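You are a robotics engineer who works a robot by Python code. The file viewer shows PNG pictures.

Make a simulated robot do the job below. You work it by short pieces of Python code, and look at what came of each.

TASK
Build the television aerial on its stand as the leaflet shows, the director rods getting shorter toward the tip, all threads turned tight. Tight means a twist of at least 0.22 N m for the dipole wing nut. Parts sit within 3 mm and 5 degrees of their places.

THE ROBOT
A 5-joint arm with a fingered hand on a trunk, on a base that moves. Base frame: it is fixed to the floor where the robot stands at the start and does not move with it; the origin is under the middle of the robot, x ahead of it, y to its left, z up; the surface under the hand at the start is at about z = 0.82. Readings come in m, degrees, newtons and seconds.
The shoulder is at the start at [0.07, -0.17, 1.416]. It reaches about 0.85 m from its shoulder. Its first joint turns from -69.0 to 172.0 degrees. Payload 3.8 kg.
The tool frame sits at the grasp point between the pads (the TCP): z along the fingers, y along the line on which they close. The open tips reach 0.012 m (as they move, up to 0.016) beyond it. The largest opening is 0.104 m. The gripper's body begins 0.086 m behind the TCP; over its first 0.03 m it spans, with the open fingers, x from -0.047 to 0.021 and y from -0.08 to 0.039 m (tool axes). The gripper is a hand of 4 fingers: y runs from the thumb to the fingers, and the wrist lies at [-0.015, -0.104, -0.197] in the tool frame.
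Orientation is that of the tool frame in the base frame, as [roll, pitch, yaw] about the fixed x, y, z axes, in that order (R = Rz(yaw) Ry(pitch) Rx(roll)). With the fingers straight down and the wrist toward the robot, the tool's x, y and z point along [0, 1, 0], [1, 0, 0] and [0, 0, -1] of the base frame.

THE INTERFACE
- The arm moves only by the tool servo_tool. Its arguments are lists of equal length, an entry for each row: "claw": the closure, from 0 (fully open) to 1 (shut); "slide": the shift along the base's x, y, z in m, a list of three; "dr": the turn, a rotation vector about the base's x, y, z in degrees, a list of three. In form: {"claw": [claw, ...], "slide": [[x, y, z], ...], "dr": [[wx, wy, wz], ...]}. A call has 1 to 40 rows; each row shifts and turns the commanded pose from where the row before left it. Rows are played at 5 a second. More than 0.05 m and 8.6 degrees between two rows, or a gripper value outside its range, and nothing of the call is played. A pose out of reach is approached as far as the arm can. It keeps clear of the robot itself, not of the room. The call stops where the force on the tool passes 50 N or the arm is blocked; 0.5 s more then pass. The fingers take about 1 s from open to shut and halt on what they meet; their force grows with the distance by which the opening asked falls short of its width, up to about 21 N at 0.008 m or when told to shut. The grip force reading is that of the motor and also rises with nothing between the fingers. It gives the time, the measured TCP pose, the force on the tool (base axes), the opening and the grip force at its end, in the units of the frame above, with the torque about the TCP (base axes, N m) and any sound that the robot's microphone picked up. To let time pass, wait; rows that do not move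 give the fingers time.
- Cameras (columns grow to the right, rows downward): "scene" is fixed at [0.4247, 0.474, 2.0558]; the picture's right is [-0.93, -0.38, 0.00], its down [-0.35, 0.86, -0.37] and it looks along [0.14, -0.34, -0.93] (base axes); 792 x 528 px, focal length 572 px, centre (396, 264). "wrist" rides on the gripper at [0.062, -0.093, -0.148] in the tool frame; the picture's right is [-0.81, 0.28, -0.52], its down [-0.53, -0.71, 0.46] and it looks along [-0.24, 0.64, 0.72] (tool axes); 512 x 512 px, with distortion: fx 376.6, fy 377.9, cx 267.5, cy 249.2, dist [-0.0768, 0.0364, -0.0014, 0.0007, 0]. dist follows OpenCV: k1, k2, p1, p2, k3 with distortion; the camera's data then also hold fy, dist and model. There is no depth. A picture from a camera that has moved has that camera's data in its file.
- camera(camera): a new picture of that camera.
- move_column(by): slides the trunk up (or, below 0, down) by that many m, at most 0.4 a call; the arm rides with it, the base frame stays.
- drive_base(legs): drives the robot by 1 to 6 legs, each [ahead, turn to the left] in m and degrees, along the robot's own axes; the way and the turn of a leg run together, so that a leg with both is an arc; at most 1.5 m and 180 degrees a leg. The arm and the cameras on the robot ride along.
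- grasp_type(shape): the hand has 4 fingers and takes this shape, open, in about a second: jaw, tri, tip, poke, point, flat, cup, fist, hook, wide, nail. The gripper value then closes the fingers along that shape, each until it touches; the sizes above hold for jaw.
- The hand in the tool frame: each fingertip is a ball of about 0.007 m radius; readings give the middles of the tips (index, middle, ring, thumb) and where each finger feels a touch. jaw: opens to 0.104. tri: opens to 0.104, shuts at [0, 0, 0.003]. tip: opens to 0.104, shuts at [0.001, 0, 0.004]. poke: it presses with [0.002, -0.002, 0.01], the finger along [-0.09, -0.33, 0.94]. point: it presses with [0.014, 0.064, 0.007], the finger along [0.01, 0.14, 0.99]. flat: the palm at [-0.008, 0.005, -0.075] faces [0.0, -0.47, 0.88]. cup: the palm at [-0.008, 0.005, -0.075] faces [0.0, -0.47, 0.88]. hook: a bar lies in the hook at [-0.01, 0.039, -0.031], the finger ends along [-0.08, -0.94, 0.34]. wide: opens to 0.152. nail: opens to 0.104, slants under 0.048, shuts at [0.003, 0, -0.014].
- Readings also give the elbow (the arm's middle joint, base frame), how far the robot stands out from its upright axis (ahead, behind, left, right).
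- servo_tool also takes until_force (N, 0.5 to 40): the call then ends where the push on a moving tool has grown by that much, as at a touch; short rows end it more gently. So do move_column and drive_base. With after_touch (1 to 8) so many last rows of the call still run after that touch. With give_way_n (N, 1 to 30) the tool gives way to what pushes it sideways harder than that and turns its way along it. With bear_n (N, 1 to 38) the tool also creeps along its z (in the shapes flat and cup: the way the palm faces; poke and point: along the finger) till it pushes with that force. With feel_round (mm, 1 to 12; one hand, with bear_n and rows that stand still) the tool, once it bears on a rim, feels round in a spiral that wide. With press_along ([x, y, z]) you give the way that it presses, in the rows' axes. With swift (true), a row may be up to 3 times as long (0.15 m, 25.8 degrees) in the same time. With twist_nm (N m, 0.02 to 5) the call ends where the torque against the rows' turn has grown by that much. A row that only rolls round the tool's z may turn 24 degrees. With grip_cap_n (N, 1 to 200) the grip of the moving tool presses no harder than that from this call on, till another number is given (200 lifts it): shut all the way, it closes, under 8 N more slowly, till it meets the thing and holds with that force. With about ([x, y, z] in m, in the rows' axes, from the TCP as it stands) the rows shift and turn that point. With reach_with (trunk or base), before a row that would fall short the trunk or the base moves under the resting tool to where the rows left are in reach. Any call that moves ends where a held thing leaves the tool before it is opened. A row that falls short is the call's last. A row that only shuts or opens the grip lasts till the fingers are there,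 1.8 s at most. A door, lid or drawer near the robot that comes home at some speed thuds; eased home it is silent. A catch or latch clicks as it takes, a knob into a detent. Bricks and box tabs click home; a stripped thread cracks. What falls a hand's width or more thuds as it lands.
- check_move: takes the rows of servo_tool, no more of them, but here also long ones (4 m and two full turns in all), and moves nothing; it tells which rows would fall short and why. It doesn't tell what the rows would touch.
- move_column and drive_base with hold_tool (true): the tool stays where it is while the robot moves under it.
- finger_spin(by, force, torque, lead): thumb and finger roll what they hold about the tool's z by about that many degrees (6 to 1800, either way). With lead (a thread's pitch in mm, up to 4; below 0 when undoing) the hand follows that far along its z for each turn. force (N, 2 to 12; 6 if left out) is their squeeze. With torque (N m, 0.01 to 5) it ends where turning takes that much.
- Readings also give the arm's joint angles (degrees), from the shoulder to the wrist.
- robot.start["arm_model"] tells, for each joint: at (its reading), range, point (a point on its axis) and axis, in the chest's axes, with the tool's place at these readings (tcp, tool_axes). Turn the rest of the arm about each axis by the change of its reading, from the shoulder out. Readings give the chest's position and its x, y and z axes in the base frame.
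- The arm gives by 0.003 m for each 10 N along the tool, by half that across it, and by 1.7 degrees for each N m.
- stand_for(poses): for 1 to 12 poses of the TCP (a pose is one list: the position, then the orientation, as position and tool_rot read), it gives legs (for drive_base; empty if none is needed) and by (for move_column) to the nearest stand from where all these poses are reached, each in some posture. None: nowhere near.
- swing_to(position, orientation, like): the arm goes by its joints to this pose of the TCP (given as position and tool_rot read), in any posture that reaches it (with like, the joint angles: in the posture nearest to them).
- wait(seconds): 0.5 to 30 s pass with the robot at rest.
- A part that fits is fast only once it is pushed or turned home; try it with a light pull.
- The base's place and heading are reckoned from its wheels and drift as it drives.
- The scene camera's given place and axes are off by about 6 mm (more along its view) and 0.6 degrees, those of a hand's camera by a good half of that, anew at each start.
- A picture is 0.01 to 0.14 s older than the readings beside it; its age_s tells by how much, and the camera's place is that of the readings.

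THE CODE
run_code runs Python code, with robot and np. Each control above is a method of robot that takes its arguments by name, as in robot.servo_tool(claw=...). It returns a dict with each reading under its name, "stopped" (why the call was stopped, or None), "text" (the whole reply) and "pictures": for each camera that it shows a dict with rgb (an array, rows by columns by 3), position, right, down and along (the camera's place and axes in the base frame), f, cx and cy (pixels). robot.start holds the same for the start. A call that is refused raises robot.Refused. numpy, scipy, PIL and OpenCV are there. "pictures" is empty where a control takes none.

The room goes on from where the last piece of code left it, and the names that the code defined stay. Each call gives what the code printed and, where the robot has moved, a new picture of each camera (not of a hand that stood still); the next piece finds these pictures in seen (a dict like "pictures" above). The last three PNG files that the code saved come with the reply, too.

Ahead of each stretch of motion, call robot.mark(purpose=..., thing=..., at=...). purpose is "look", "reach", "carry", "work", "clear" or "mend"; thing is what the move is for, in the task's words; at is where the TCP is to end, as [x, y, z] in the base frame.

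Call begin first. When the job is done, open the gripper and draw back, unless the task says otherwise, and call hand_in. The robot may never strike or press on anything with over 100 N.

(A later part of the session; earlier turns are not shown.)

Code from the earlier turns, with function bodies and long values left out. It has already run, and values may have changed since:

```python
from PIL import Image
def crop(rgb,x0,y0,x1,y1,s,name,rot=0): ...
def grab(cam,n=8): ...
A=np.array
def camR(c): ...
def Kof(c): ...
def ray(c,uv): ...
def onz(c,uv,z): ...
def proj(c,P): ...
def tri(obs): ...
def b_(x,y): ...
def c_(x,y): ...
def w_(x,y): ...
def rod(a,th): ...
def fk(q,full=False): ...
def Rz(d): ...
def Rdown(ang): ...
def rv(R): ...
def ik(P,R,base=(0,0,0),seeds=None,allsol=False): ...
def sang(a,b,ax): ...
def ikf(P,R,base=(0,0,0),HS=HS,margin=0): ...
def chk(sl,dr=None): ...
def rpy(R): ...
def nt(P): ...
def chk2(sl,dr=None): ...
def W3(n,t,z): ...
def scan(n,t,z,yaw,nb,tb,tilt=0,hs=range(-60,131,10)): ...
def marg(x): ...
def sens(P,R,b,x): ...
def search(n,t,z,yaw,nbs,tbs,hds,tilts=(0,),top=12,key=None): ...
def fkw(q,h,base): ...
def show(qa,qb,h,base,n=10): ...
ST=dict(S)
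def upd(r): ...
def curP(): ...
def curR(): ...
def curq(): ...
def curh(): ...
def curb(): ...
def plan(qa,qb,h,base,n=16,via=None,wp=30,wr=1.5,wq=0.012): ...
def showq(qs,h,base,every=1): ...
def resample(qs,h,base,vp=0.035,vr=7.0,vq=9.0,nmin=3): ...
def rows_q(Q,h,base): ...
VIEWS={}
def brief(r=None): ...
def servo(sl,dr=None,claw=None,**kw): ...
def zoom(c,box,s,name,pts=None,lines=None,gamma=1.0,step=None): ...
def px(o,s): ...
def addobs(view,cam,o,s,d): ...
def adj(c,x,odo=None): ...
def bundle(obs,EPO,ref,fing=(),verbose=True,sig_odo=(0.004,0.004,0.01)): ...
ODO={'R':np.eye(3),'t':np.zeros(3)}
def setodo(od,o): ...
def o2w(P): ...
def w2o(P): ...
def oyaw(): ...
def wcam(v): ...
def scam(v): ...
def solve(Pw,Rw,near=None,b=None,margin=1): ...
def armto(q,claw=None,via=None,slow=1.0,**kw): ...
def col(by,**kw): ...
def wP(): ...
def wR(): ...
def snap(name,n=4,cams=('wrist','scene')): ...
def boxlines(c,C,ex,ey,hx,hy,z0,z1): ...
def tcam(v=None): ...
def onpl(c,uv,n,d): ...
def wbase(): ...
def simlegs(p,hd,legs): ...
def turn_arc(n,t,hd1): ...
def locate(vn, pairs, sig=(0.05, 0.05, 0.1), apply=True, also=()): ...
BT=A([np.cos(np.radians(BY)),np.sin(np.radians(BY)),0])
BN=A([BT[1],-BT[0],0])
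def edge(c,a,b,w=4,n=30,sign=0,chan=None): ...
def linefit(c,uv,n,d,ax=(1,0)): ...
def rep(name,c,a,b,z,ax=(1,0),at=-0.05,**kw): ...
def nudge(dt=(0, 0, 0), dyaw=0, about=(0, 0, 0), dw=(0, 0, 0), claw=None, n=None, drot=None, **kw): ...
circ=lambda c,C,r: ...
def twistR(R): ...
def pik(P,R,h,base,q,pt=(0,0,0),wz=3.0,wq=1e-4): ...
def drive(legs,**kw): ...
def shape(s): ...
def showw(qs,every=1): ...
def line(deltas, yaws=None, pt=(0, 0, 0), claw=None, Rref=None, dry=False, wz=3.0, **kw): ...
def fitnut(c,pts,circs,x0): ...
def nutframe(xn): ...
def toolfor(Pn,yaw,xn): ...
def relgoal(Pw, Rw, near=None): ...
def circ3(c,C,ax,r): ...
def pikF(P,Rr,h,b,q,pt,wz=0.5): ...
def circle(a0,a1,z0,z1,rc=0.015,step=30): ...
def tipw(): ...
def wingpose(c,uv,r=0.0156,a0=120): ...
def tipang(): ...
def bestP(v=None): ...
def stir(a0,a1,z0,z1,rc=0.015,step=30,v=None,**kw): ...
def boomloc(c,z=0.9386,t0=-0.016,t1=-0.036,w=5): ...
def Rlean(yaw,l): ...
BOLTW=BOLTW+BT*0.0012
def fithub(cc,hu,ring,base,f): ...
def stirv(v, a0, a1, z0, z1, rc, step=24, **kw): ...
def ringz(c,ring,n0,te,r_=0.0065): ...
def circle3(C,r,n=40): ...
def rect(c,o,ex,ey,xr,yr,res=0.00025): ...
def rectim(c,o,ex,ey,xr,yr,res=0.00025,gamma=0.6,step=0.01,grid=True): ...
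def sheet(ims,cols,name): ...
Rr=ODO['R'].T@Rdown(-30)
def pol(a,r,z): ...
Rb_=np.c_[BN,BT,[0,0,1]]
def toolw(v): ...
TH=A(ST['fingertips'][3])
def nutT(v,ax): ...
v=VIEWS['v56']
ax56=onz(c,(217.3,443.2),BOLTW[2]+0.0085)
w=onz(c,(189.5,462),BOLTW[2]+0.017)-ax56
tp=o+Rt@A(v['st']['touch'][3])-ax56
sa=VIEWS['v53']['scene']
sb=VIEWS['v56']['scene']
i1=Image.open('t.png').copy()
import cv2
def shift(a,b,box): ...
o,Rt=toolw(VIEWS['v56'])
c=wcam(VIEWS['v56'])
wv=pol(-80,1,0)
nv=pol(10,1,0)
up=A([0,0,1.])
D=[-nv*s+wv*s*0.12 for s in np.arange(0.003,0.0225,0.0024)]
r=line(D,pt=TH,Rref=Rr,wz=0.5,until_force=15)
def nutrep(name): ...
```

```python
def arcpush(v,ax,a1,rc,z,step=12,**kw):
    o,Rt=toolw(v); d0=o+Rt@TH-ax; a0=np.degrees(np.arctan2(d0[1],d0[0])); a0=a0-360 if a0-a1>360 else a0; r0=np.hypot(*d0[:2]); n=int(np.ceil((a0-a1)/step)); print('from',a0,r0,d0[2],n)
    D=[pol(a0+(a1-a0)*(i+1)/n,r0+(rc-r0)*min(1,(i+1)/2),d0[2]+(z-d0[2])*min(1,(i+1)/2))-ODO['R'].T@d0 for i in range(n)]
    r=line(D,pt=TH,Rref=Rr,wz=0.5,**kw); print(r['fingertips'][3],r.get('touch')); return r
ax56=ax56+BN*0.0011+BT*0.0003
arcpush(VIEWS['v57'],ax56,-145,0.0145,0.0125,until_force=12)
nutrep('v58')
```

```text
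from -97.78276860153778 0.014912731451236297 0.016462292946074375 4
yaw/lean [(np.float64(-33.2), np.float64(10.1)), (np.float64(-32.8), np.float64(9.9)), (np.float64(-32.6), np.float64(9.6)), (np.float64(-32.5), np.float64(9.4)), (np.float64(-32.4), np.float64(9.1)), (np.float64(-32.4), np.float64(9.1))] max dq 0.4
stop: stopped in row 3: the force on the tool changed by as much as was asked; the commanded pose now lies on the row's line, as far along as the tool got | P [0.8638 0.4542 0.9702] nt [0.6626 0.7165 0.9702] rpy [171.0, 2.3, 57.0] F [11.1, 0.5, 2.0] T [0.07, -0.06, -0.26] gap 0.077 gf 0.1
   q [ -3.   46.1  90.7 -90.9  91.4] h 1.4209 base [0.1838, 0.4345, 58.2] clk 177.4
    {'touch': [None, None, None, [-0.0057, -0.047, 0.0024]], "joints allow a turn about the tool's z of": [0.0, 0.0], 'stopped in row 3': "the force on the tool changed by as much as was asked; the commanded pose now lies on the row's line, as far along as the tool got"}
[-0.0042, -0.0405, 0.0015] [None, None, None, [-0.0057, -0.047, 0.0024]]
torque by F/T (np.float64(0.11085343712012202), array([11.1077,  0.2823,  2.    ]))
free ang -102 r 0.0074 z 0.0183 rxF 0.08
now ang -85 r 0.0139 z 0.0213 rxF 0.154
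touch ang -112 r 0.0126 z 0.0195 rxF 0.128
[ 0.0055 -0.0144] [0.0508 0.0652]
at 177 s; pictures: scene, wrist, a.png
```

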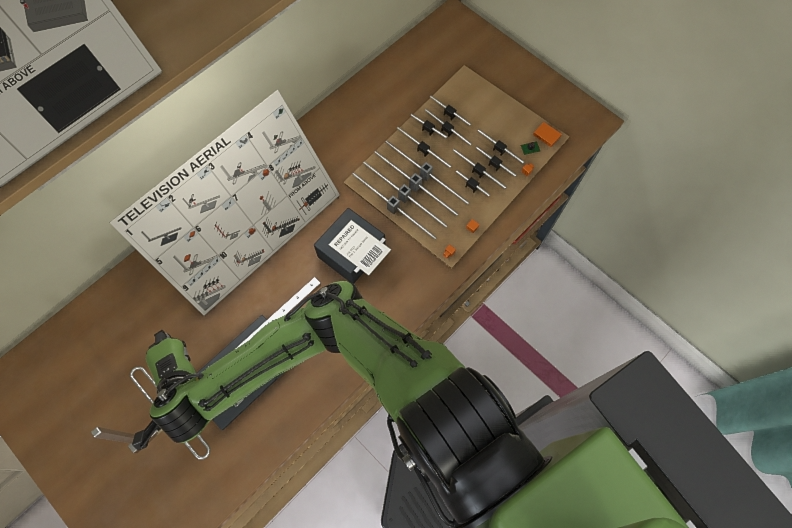

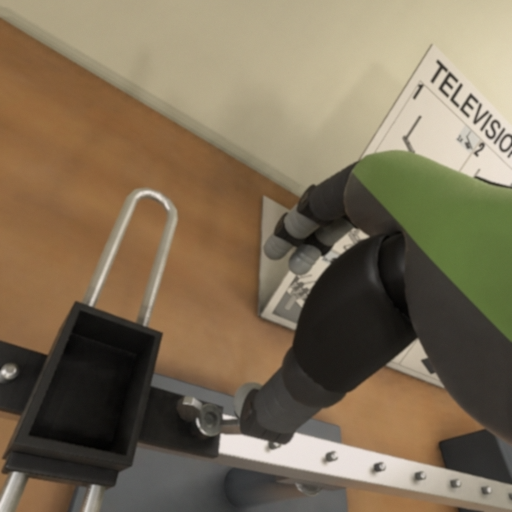

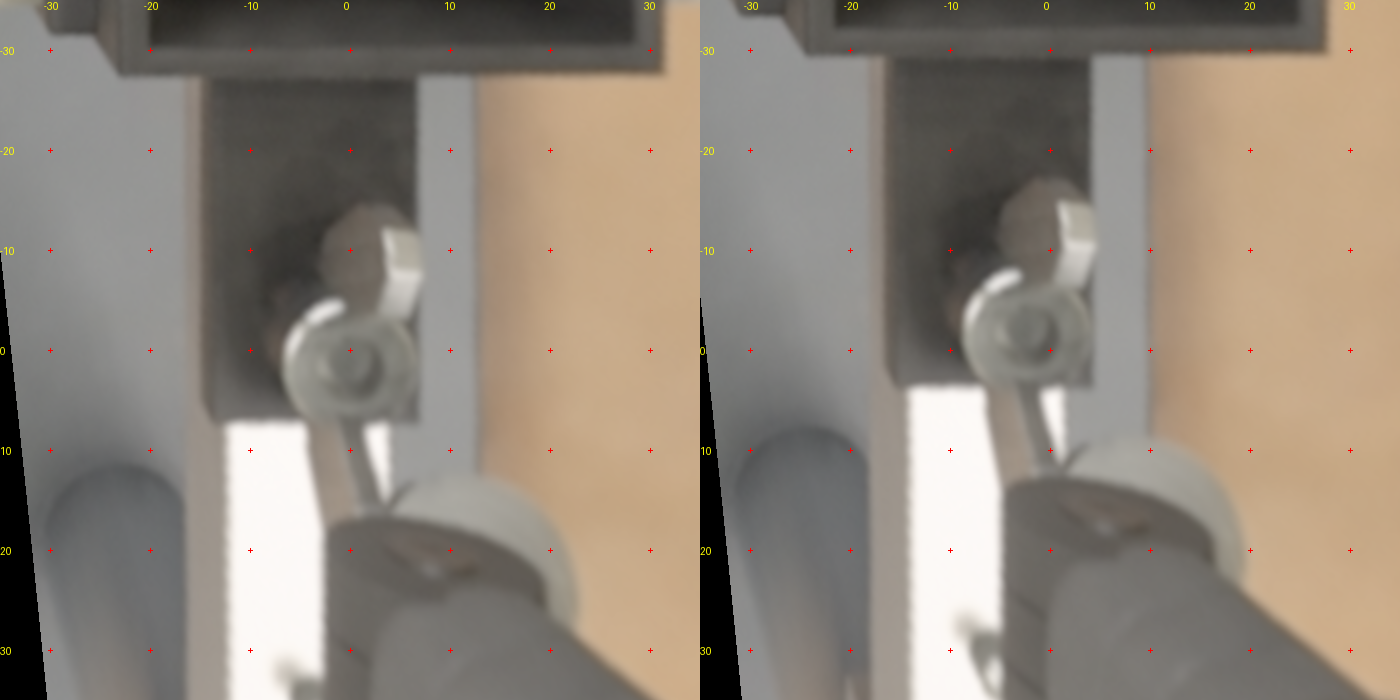

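```python
v=VIEWS['v58']; ax58=ax56+BN*0.0-BT*0.0014
def pathpush(v,ax,psi,pts,**kw):
    o,Rt=toolw(v); d0=ODO['R'].T@(o+Rt@TH-ax); wv=pol(psi,1,0); nv=pol(psi+90,1,0)
    D=[wv*a+nv*n_+up*z-d0 for a,n_,z in pts]; r=line(D,pt=TH,Rref=Rr,wz=0.5,**kw); print(r['fingertips'][3],r.get('touch')); return r
pathpush(v,ax58,-120,[(0.011,0.009,0.018),(0.014,0.0155,0.016),(0.015,0.018,0.013),(0.015,0.018,0.0115),(0.015,0.016,0.0115),(0.015,0.012,0.0115),(0.015,0.008,0.0115),(0.015,0.004,0.0115),(0.015,0.0005,0.0115),(0.015,-0.003,0.0115)])
ax56=ax58
nutrep('v59')
```

```text
yaw/lean [(np.float64(-32.8), np.float64(9.4)), (np.float64(-33.3), np.float64(10.2)), (np.float64(-33.4), np.float64(10.7)), (np.float64(-33.3), np.float64(10.6)), (np.float64(-33.2), np.float64(10.5)), (np.float64(-33.1), np.float64(10.4)), (np.float64(-33.0), np.float64(10.2)), (np.float64(-32.8), np.float64(10.0)), (np.float64(-32.7), np.float64(9.8)), (np.float64(-32.6), np.float64(9.6)), (np.float64(-32.4), np.float64(9.4)), (np.float64(-32.4), np.float64(9.4))] max dq 0.9
stop: None | P [0.8506 0.448  0.964 ] nt [0.6523 0.7062 0.964 ] rpy [170.9, 2.4, 57.6] F [0.1, 0.2, 0.5] T [0.02, 0.02, 0.0] gap 0.0769 gf 0.0
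   q [ -5.9  46.1  92.6 -90.8  92.9] h 1.4214 base [0.1839, 0.4346, 58.2] clk 179.9
    {"joints allow a turn about the tool's z of": [0.0, 0.0]}
[-0.0005, -0.0492, 0.0028] None
torque by F/T (np.float64(0.008653717424387072), array([0.1039, 0.198 , 0.5   ]))
free ang -137 r 0.0204 z 0.0115 rxF -0.002
now ang -143 r 0.0214 z 0.0118 rxF -0.002
touch ang -135 r 0.0258 z 0.0127 rxF -0.002
[ 0.0037 -0.0094] [0.0034 0.0754]
at 180 s; pictures: scene, wrist, a.png
```

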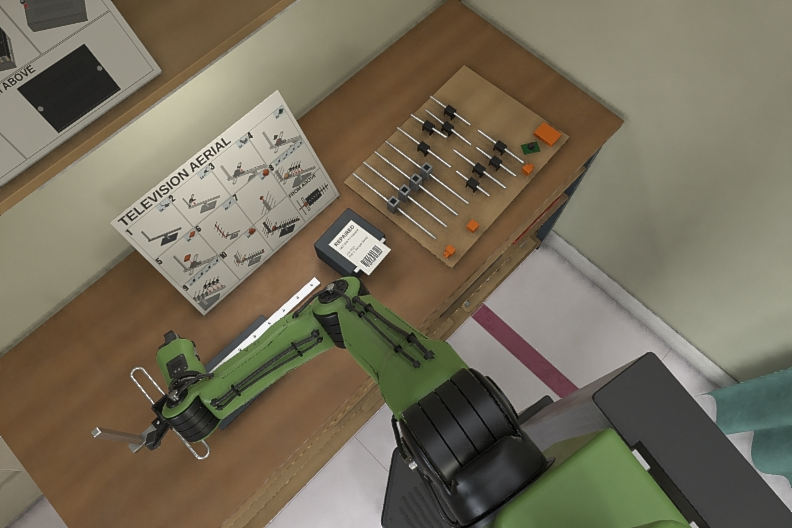

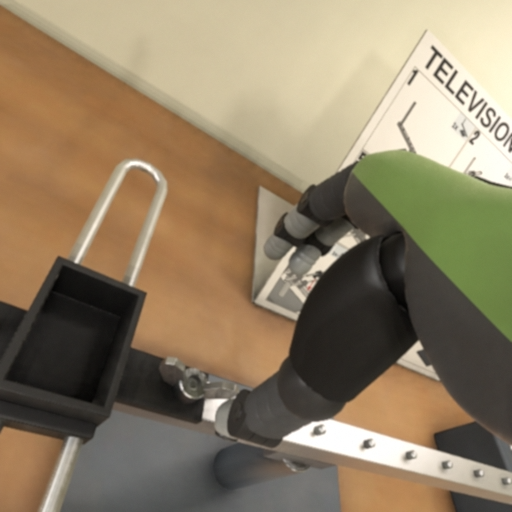

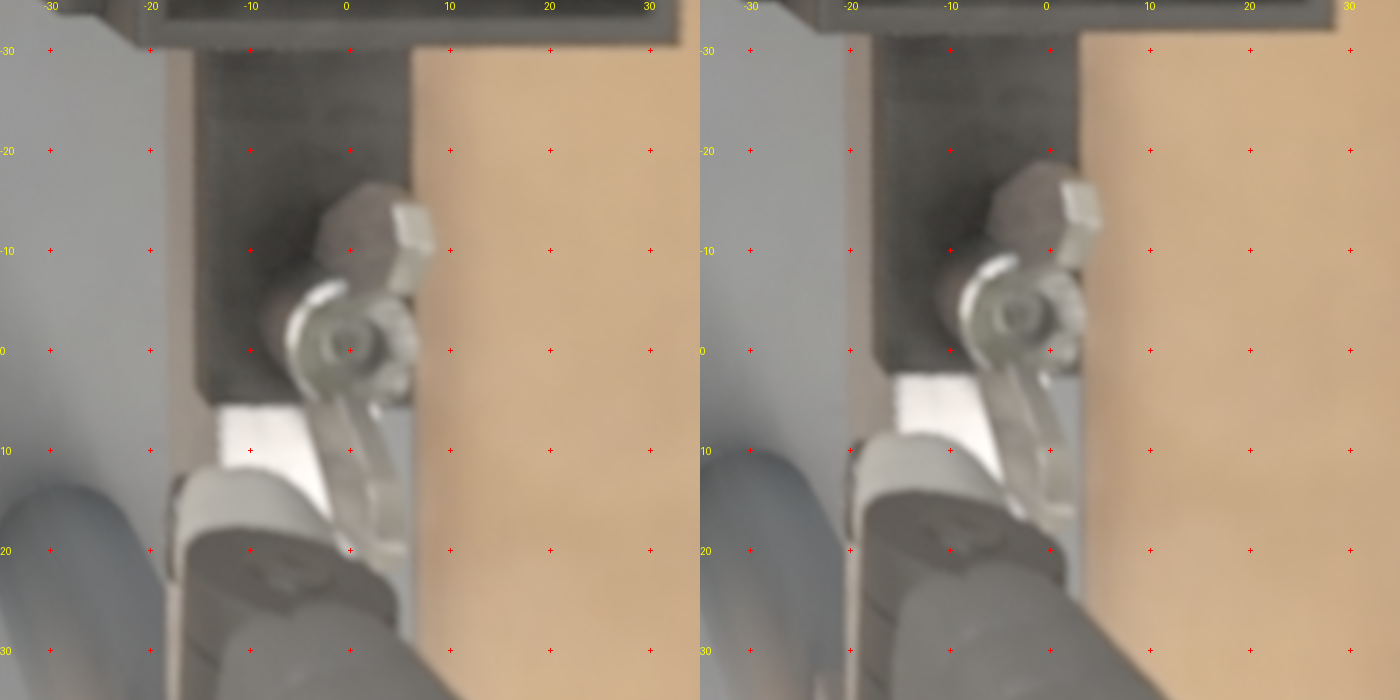

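```python
v=VIEWS['v59']; ax56=ax56+BN*0.0002+BT*0.0008
o,Rt=toolw(v); d0=ODO['R'].T@(o+Rt@TH-ax56)
D=[pol(a,r_,z)-d0 for a,r_,z in ((-165,0.020,0.012),(-195,0.020,0.0125),(-222,0.0195,0.0125),(-243,0.0185,0.0125),(-258,0.0178,0.0125))]
r=line(D,pt=TH,Rref=Rr,wz=0.5); print(r['fingertips'][3],r.get('touch'))
nutrep('v60')
```

```text
yaw/lean [(np.float64(-32.4), np.float64(9.5)), (np.float64(-32.0), np.float64(8.5)), (np.float64(-31.9), np.float64(7.5)), (np.float64(-31.8), np.float64(6.7)), (np.float64(-31.9), np.float64(6.3)), (np.float64(-32.0), np.float64(6.2)), (np.float64(-32.0), np.float64(6.2))] max dq 2.1
stop: None | P [0.8629 0.4782 0.9602] nt [0.6538 0.7388 0.9602] rpy [174.1, 2.1, 58.4] F [1.1, -0.2, -0.4] T [0.02, -0.02, 0.0] gap 0.0793 gf 0.0
   q [  1.1  43.   87.3 -89.3  87.7] h 1.4214 base [0.1838, 0.4346, 58.2] clk 181.3
    {"joints allow a turn about the tool's z of": [0.0, 0.0]}
[0.0002, -0.0466, 0.003] None
torque by F/T (np.float64(0.001669885508307569), array([ 1.0959, -0.2215, -0.4   ]))
free ang 103 r 0.0163 z 0.0096 rxF -0.017
now ang 102 r 0.0164 z 0.0100 rxF -0.017
touch ang 121 r 0.0133 z 0.0108 rxF -0.011
[ 0.0005 -0.0038] [-0.0058  0.0496]
at 181 s; pictures: scene, wrist, a.png
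```

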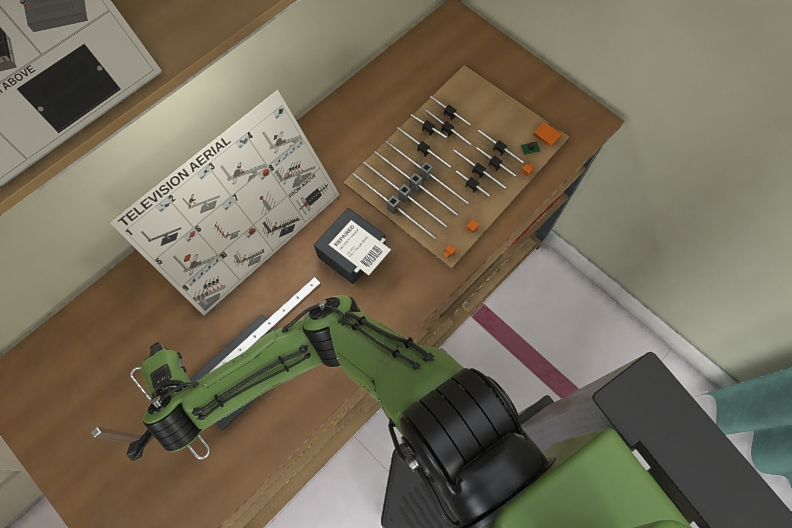

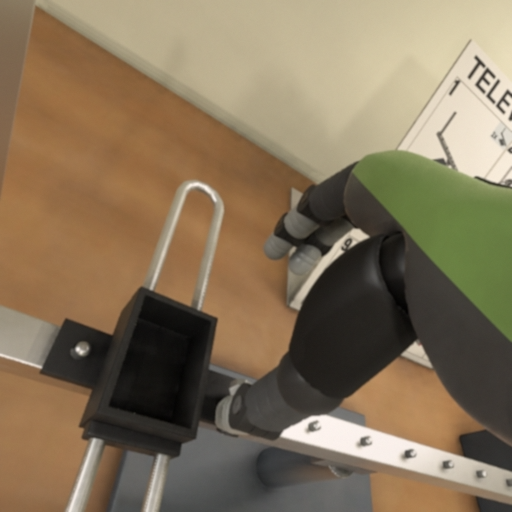

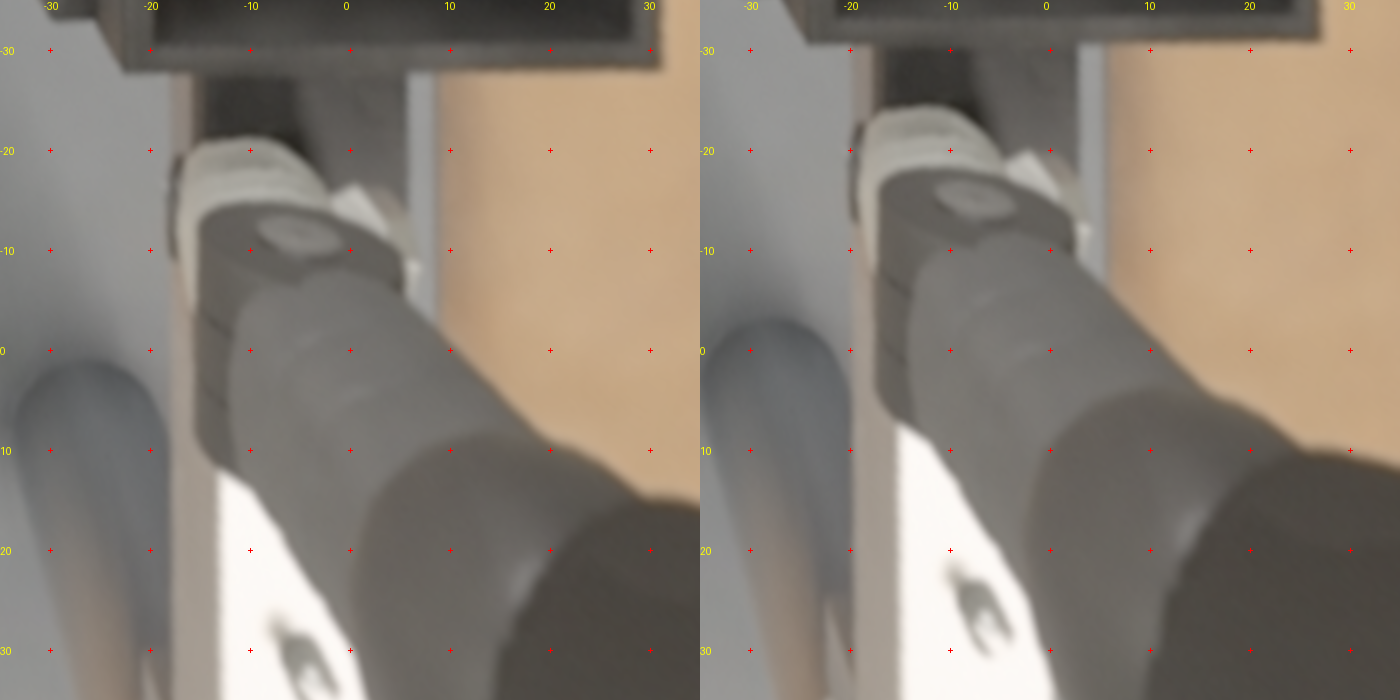

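```python
ax56=ax56-BT*0.0008
nv=pol(-33,1,0); wv=pol(59,1,0)
D=[nv*s+up*0.002+wv*0.0005 for s in (0.003,0.006,0.009,0.012,0.015,0.015,0.015)]
r=line(D,pt=TH,Rref=Rr,wz=0.5); print(r['fingertips'][3],r.get('touch'))
nutrep('v61')
```

```text
yaw/lean [(np.float64(-31.5), np.float64(6.3)), (np.float64(-32.1), np.float64(6.5)), (np.float64(-32.3), np.float64(6.6)), (np.float64(-32.4), np.float64(6.8)), (np.float64(-32.5), np.float64(7.0)), (np.float64(-32.6), np.float64(7.1)), (np.float64(-32.6), np.float64(7.1)), (np.float64(-32.6), np.float64(7.1)), (np.float64(-32.6), np.float64(7.1))] max dq 0.5
stop: None | P [0.8696 0.4739 0.9646] nt [0.6615 0.737  0.9646] rpy [173.5, 2.4, 57.3] F [-9.3, 5.6, -1.4] T [0.0, 0.03, 0.01] gap 0.0784 gf 0.1
   q [  2.3  43.5  85.2 -89.2  87.4] h 1.42 base [0.1838, 0.4346, 58.3] clk 183.2
    {'mean force': [-8.5, 4.69, -1.95], 'touch': [None, None, None, [-0.0004, -0.0463, 0.0036]], "joints allow a turn about the tool's z of": [0.0, 0.0]}
[-0.0002, -0.0502, 0.0019] [None, None, None, [-0.0004, -0.0463, 0.0036]]
torque by F/T (np.float64(0.16214978007853287), array([-9.1884,  5.7813, -1.4   ]))
free ang 65 r 0.0149 z 0.0131 rxF 0.161
now ang 77 r 0.0159 z 0.0142 rxF 0.163
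touch ang 63 r 0.0147 z 0.0129 rxF 0.158
[0.3747 0.2748] [-0.7878 -0.8773]
at 183 s; pictures: scene, wrist, a.png
```

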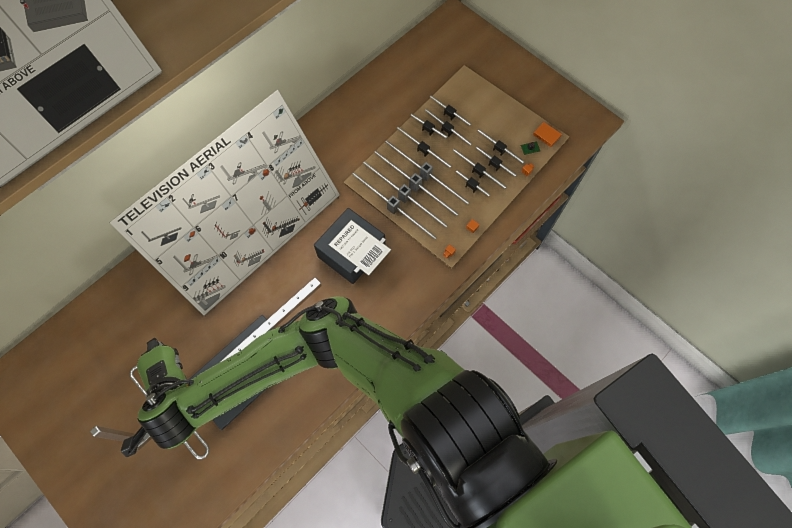

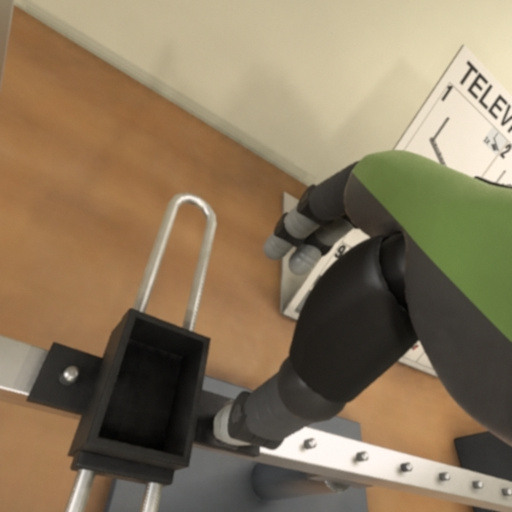

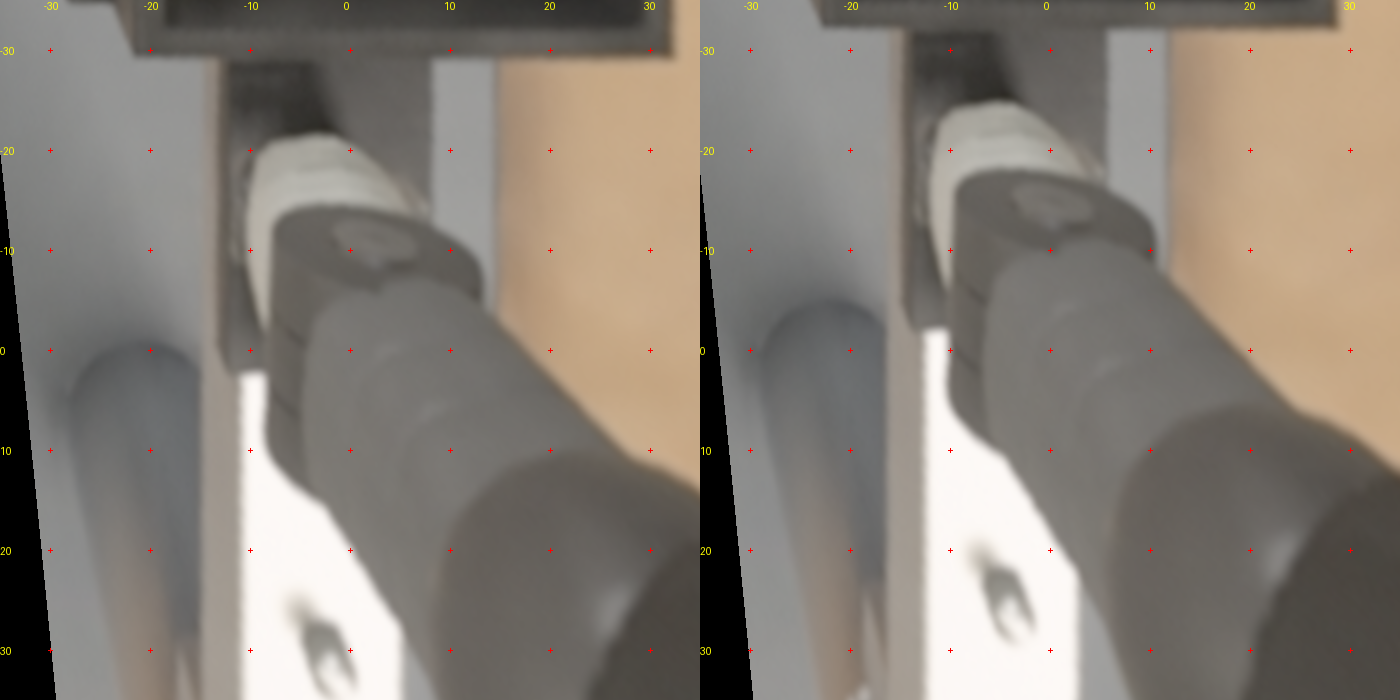

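```python
shape('jaw')
v=snap('v62'); c=wcam(v)
print(shift(VIEWS['v53']['scene'],v['scene'],(295,272,320,292)), shift(VIEWS['v53']['scene'],v['scene'],(85,422,110,445)))
sheet([rectim(c,ax56+[0,0,z],BN,-BT,(-0.035,0.035),(-0.035,0.035),0.0001,gamma=0.6) for z in (0.0085,0.015)],2,'a.png')
```

```text
stop: None | P [0.8752 0.4725 0.9638] nt [0.6673 0.7375 0.9638] rpy [173.5, 2.6, 57.1] F [0.7, -0.1, -0.2] T [0.0, 0.0, 0.01] gap 0.1032 gf 0.0
   q [  2.5  43.7  84.7 -89.   87.4] h 1.4209 base [0.1838, 0.4346, 58.2] clk 184.1
[[0.006, 0.0577, 0.0031], [-0.0114, 0.0585, 0.0044], [-0.0268, 0.0517, 0.0017], [0.0008, -0.059, 0.0018]]
[0.5773 0.4055] [-1.3592 -1.427 ]
at 184 s; pictures: scene, wrist, a.png
```

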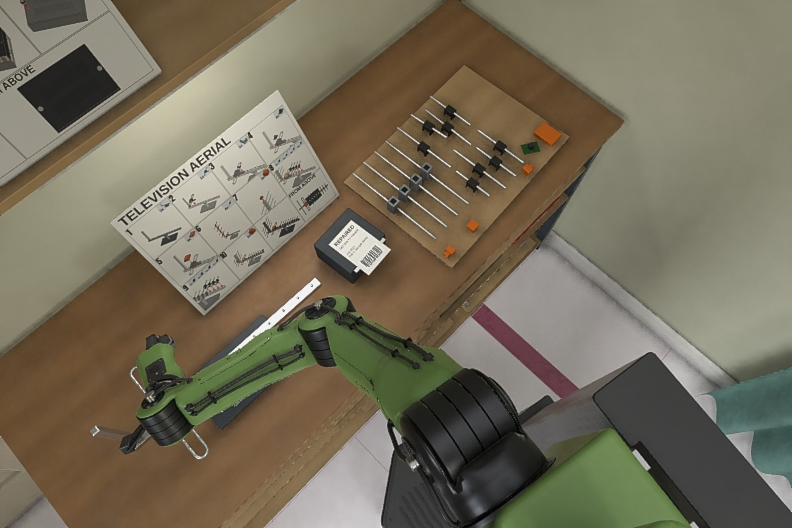

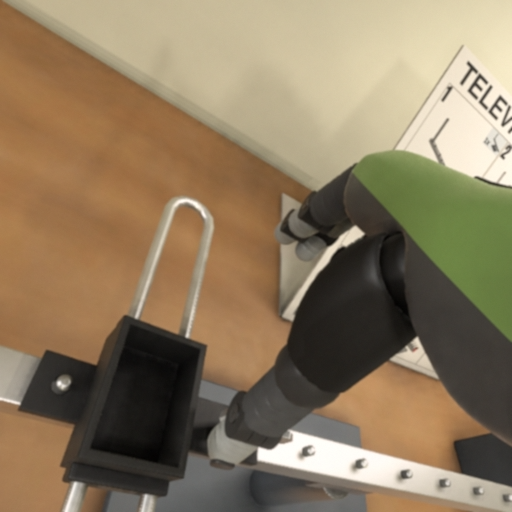

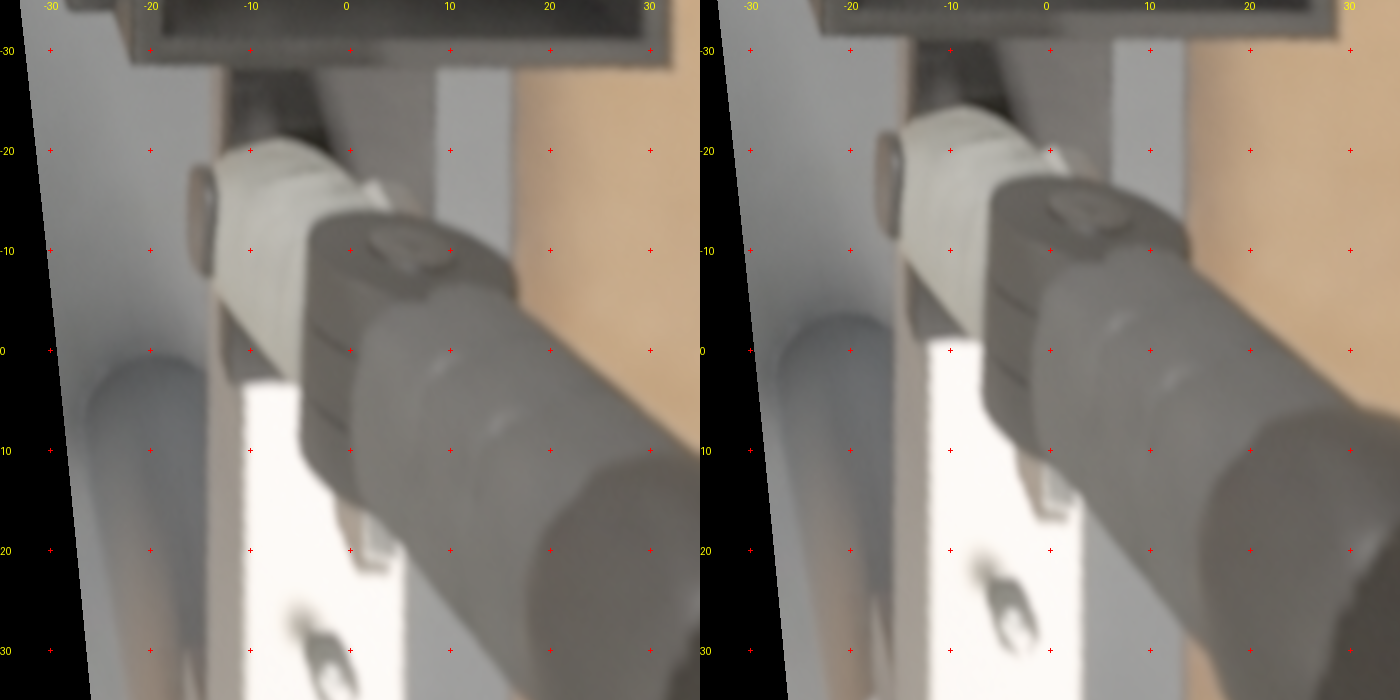

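```python
sheet([rectim(wcam(VIEWS[k]),ax56,BN,-BT,(-0.03,0.03),(-0.1,0.03),0.000125,gamma=0.5) for k in ('v59','v62')],2,'a.png')
```

```text
at 184 s; pictures: a.png
```

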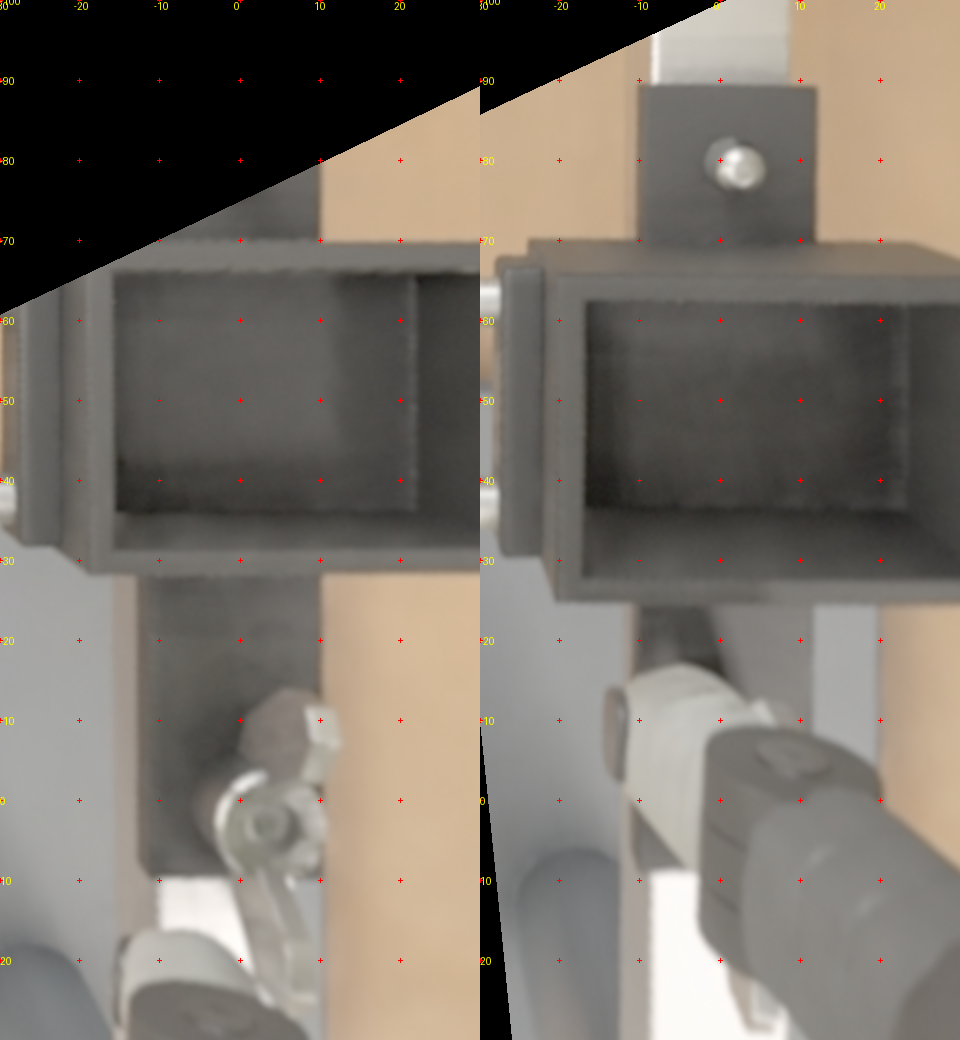

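```python
ax56=ax56+BN*0.0015+BT*0.0013
o,Rt=toolw(VIEWS['v62']); PV=A([-0.0135,0.0,0.003]); d=ODO['R'].T@(ax56+[0,0,0.0115]-(o+Rt@PV)); print(d, Rt.T@(ax56+[0,0,0.0115]-o))
Rr=ODO['R'].T@Rdown(-29)
S_=[0.15,0.35,0.55,0.75,0.92,1,1]
r=line([d*s for s in S_],pt=PV,Rref=Rr,wz=1.0,claw=[0.0,0.12,0.3,0.47,0.62,0.74,0.8]); print(r['fingertips'],r.get('touch'))
v=snap('v63'); c=wcam(v); o,Rt=toolw(v); print(Rt.T@(ax56+[0,0,0.0115]-o))
sheet([rectim(c,ax56+[0,0,z],BN,-BT,(-0.035,0.035),(-0.035,0.035),0.0001,gamma=0.6) for z in (0.0,0.0085)],2,'a.png')
```

```text
[-0.0389  0.0267 -0.0076] [-0.0119 -0.0477  0.0051]
yaw/lean [(np.float64(-32.9), np.float64(7.0)), (np.float64(-29.2), np.float64(7.2)), (np.float64(-29.1), np.float64(6.6)), (np.float64(-28.9), np.float64(5.9)), (np.float64(-28.8), np.float64(5.1)), (np.float64(-28.6), np.float64(4.5)), (np.float64(-28.6), np.float64(4.2)), (np.float64(-28.6), np.float64(4.2)), (np.float64(-28.6), np.float64(4.2))] max dq 2.6
stop: None | P [0.8348 0.4977 0.9573] nt [0.6208 0.7478 0.9573] rpy [175.9, 1.3, 61.7] F [-0.5, 0.0, -0.2] T [-0.01, 0.01, 0.01] gap 0.0194 gf 0.1
   q [ -1.2  41.1  92.8 -90.6  87.3] h 1.4209 base [0.1838, 0.4346, 58.2] clk 186.4
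    {"joints allow a turn about the tool's z of": [0.0, 0.0]}
[[0.0055, 0.0162, 0.0041], [-0.0109, 0.017, 0.0038], [-0.0265, 0.0172, 0.0005], [0.0001, -0.0182, 0.0034]] None
[-0.0131  0.0008  0.0044]
at 186 s; pictures: scene, wrist, a.png
```

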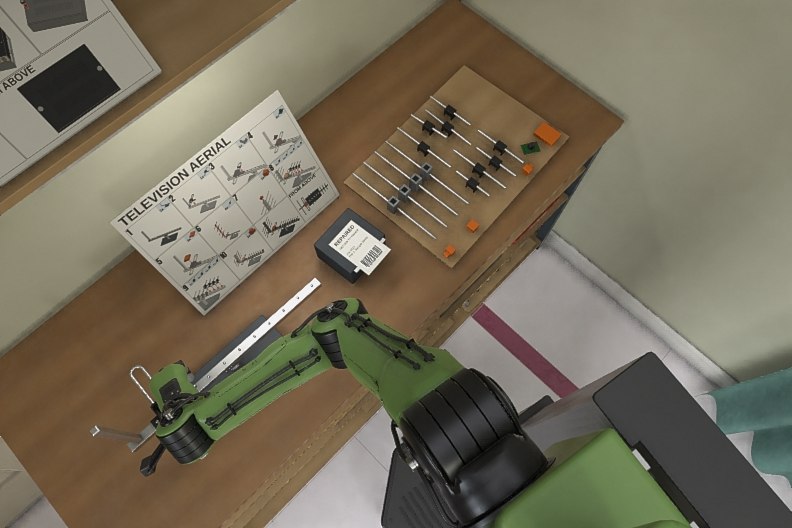

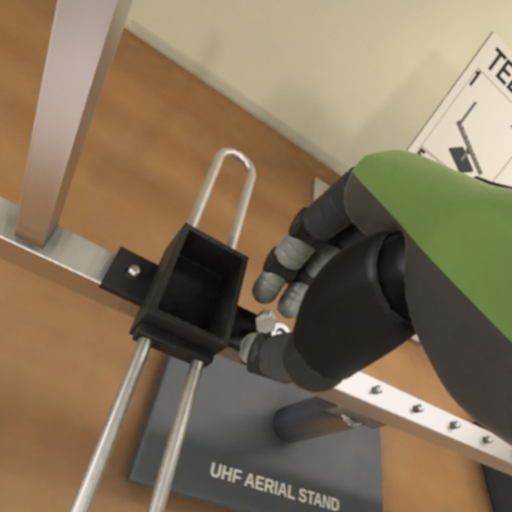

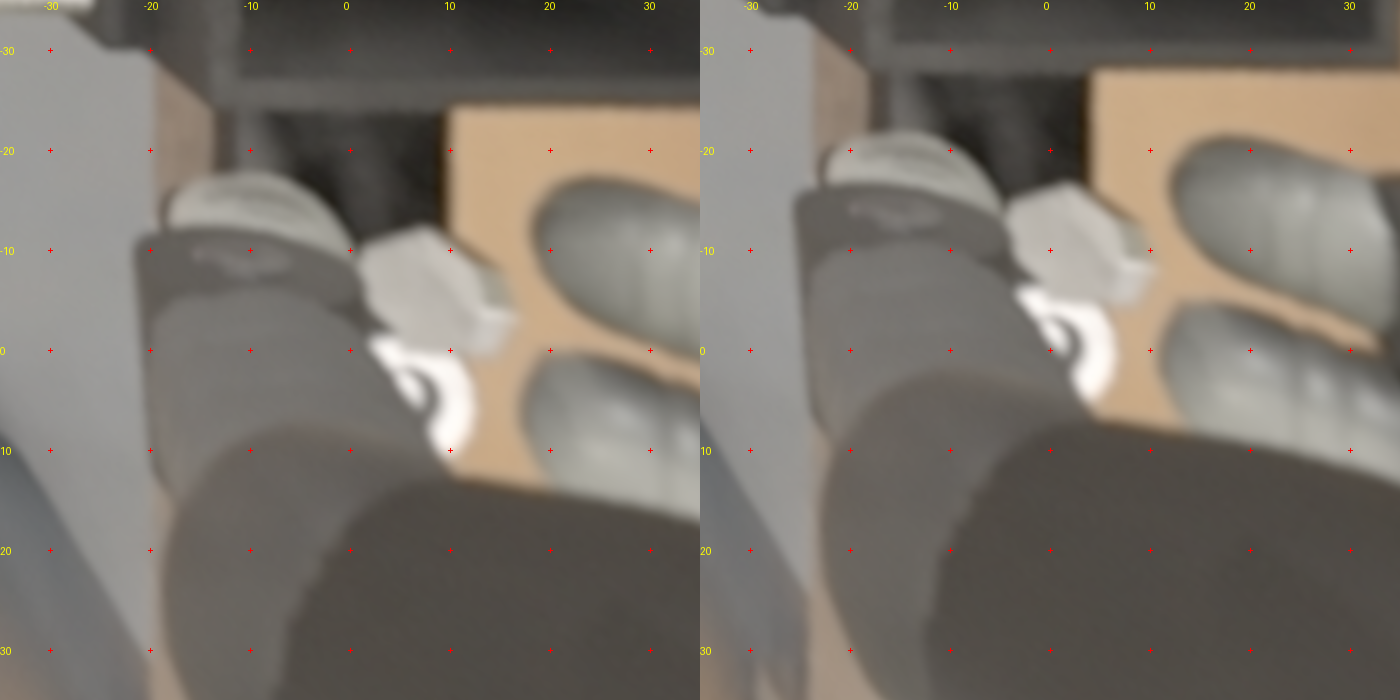

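```python
r=line([up*-0.0022,up*-0.0022,up*-0.0022],pt=PV,Rref=Rr,wz=1.0,claw=[0.82,0.9,1.0]); print(r['fingertips'],r.get('touch'))
v=snap('v64'); c=wcam(v); o,Rt=toolw(v); print(Rt.T@(ax56+[0,0,0.0115]-o)); print('torque about the bolt',nutT(v,ax56+[0,0,0.012]))
print(shift(VIEWS['v63']['scene'],v['scene'],(295,272,320,292)), shift(VIEWS['v63']['scene'],v['scene'],(85,422,110,445)))
sheet([rectim(c,ax56+[0,0,z],BN,-BT,(-0.035,0.035),(-0.035,0.035),0.0001,gamma=0.6) for z in (0.0,0.0085)],2,'a.png')
```

```text
yaw/lean [(np.float64(-28.3), np.float64(4.3)), (np.float64(-28.5), np.float64(4.1)), (np.float64(-28.5), np.float64(4.1)), (np.float64(-28.5), np.float64(4.1)), (np.float64(-28.5), np.float64(4.1))] max dq 0.4
stop: None | P [0.8346 0.4989 0.9544] nt [0.6202 0.7489 0.9544] rpy [176.2, 1.1, 61.4] F [3.8, 1.8, 0.3] T [-0.02, -0.01, 0.11] gap 0.0 gf 20.7
   q [ -0.7  40.8  92.1 -90.4  87.2] h 1.4209 base [0.1838, 0.4346, 58.2] clk 188.1
    {'mean force': [1.6, -0.17, 1.29], 'touch': [[0.0029, 0.0021, 0.003], [-0.0132, 0.0061, 0.0036], [-0.0277, 0.0014, 0.0016], [0.0005, -0.0033, 0.0033]], "joints allow a turn about the tool's z of": [0.0, 0.0]}
[[0.004, 0.0054, 0.0051], [-0.011, 0.0114, 0.0031], [-0.0278, 0.0072, 0.0008], [-0.0013, -0.0068, 0.0027]] [[0.0029, 0.0021, 0.003], [-0.0132, 0.0061, 0.0036], [-0.0277, 0.0014, 0.0016], [0.0005, -0.0033, 0.0033]]
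[-0.0149 -0.0001  0.0011]
torque about the bolt (np.float64(0.0731069543489015), array([3.8346, 1.7252, 0.3   ]))
[-0.0038  0.0015] [ 0.0057 -0.0004]
at 188 s; pictures: scene, wrist, a.png
```

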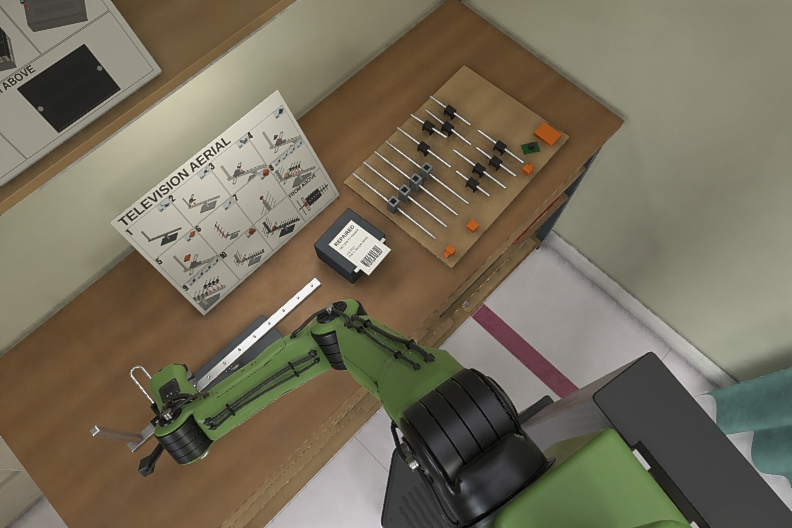

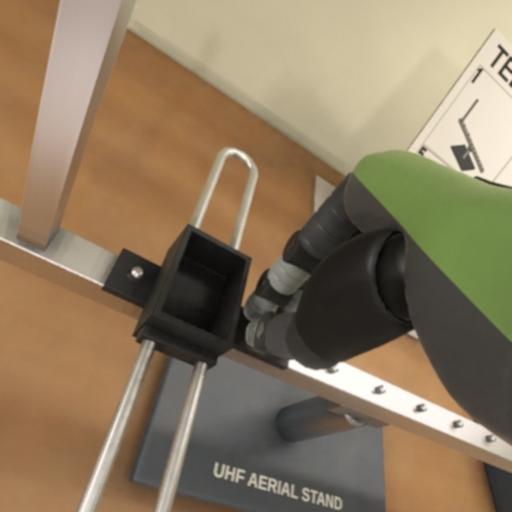

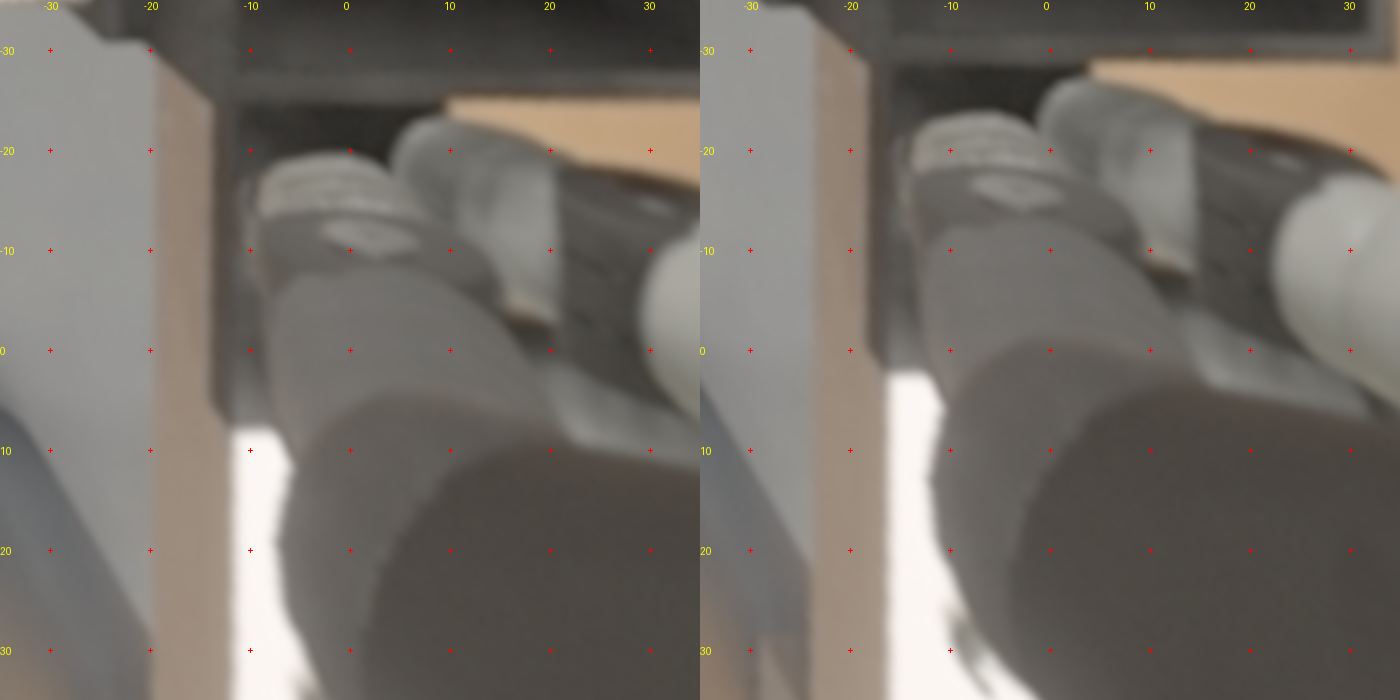

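```python
PV=A([-0.0142,0.0003,0.002]); n=7
r=line([(0,0,0)]*n,yaws=-np.arange(1,n+1)*3.0,pt=PV,Rref=Rr,twist_nm=0.22); print(r['fingertips'],r.get('touch'))
v=snap('v65'); c=wcam(v); o,Rt=toolw(v); print(Rt.T@(ax56+[0,0,0.0115]-o)); print('torque about the bolt',nutT(v,ax56+[0,0,0.012]),twistR(Rt))
print(shift(VIEWS['v63']['scene'],v['scene'],(295,272,320,292)), shift(VIEWS['v63']['scene'],v['scene'],(85,422,110,445)))
sheet([rectim(c,ax56+[0,0,z],BN,-BT,(-0.035,0.035),(-0.035,0.035),0.0001,gamma=0.6) for z in (0.0,0.0085)],2,'a.png')
```

```text
yaw/lean [(np.float64(-28.6), np.float64(4.0)), (np.float64(-30.9), np.float64(3.6)), (np.float64(-33.9), np.float64(3.2)), (np.float64(-36.9), np.float64(2.8)), (np.float64(-39.9), np.float64(2.4)), (np.float64(-42.9), np.float64(2.1)), (np.float64(-45.9), np.float64(1.8)), (np.float64(-48.9), np.float64(1.5)), (np.float64(-48.9), np.float64(1.5))] max dq 1.8
stop: None | P [0.8393 0.4969 0.9558] nt [0.6253 0.7486 0.9558] rpy [178.5, 0.4, 41.5] F [0.7, 5.7, 0.6] T [0.01, -0.02, 0.19] gap 0.0 gf 21.3
   q [   7.4   38.3   84.1 -100.5   98.3] h 1.4213 base [0.1839, 0.4346, 58.2] clk 189.9
    {'touch': [None, [-0.0134, 0.007, 0.0033], [-0.0272, 0.0025, 0.0008], [-0.0014, -0.0021, 0.0026]], "joints allow a turn about the tool's z of": [0.0, 0.0]}
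[[0.0041, -0.0059, 0.0009], [-0.0119, 0.0113, 0.0035], [-0.0271, 0.0068, 0.0007], [-0.0023, -0.0066, 0.0016]] [None, [-0.0134, 0.007, 0.0033], [-0.0272, 0.0025, 0.0008], [-0.0014, -0.0021, 0.0026]]
[-0.0159  0.0009  0.002 ]
torque about the bolt (np.float64(0.24650704284357694), array([0.8116, 5.6852, 0.6   ])) (np.float64(-49.66082056815896), np.float64(1.445453459153919))
[-0.004   0.0062] [-0.0184 -0.0121]
at 190 s; pictures: scene, wrist, a.png
```

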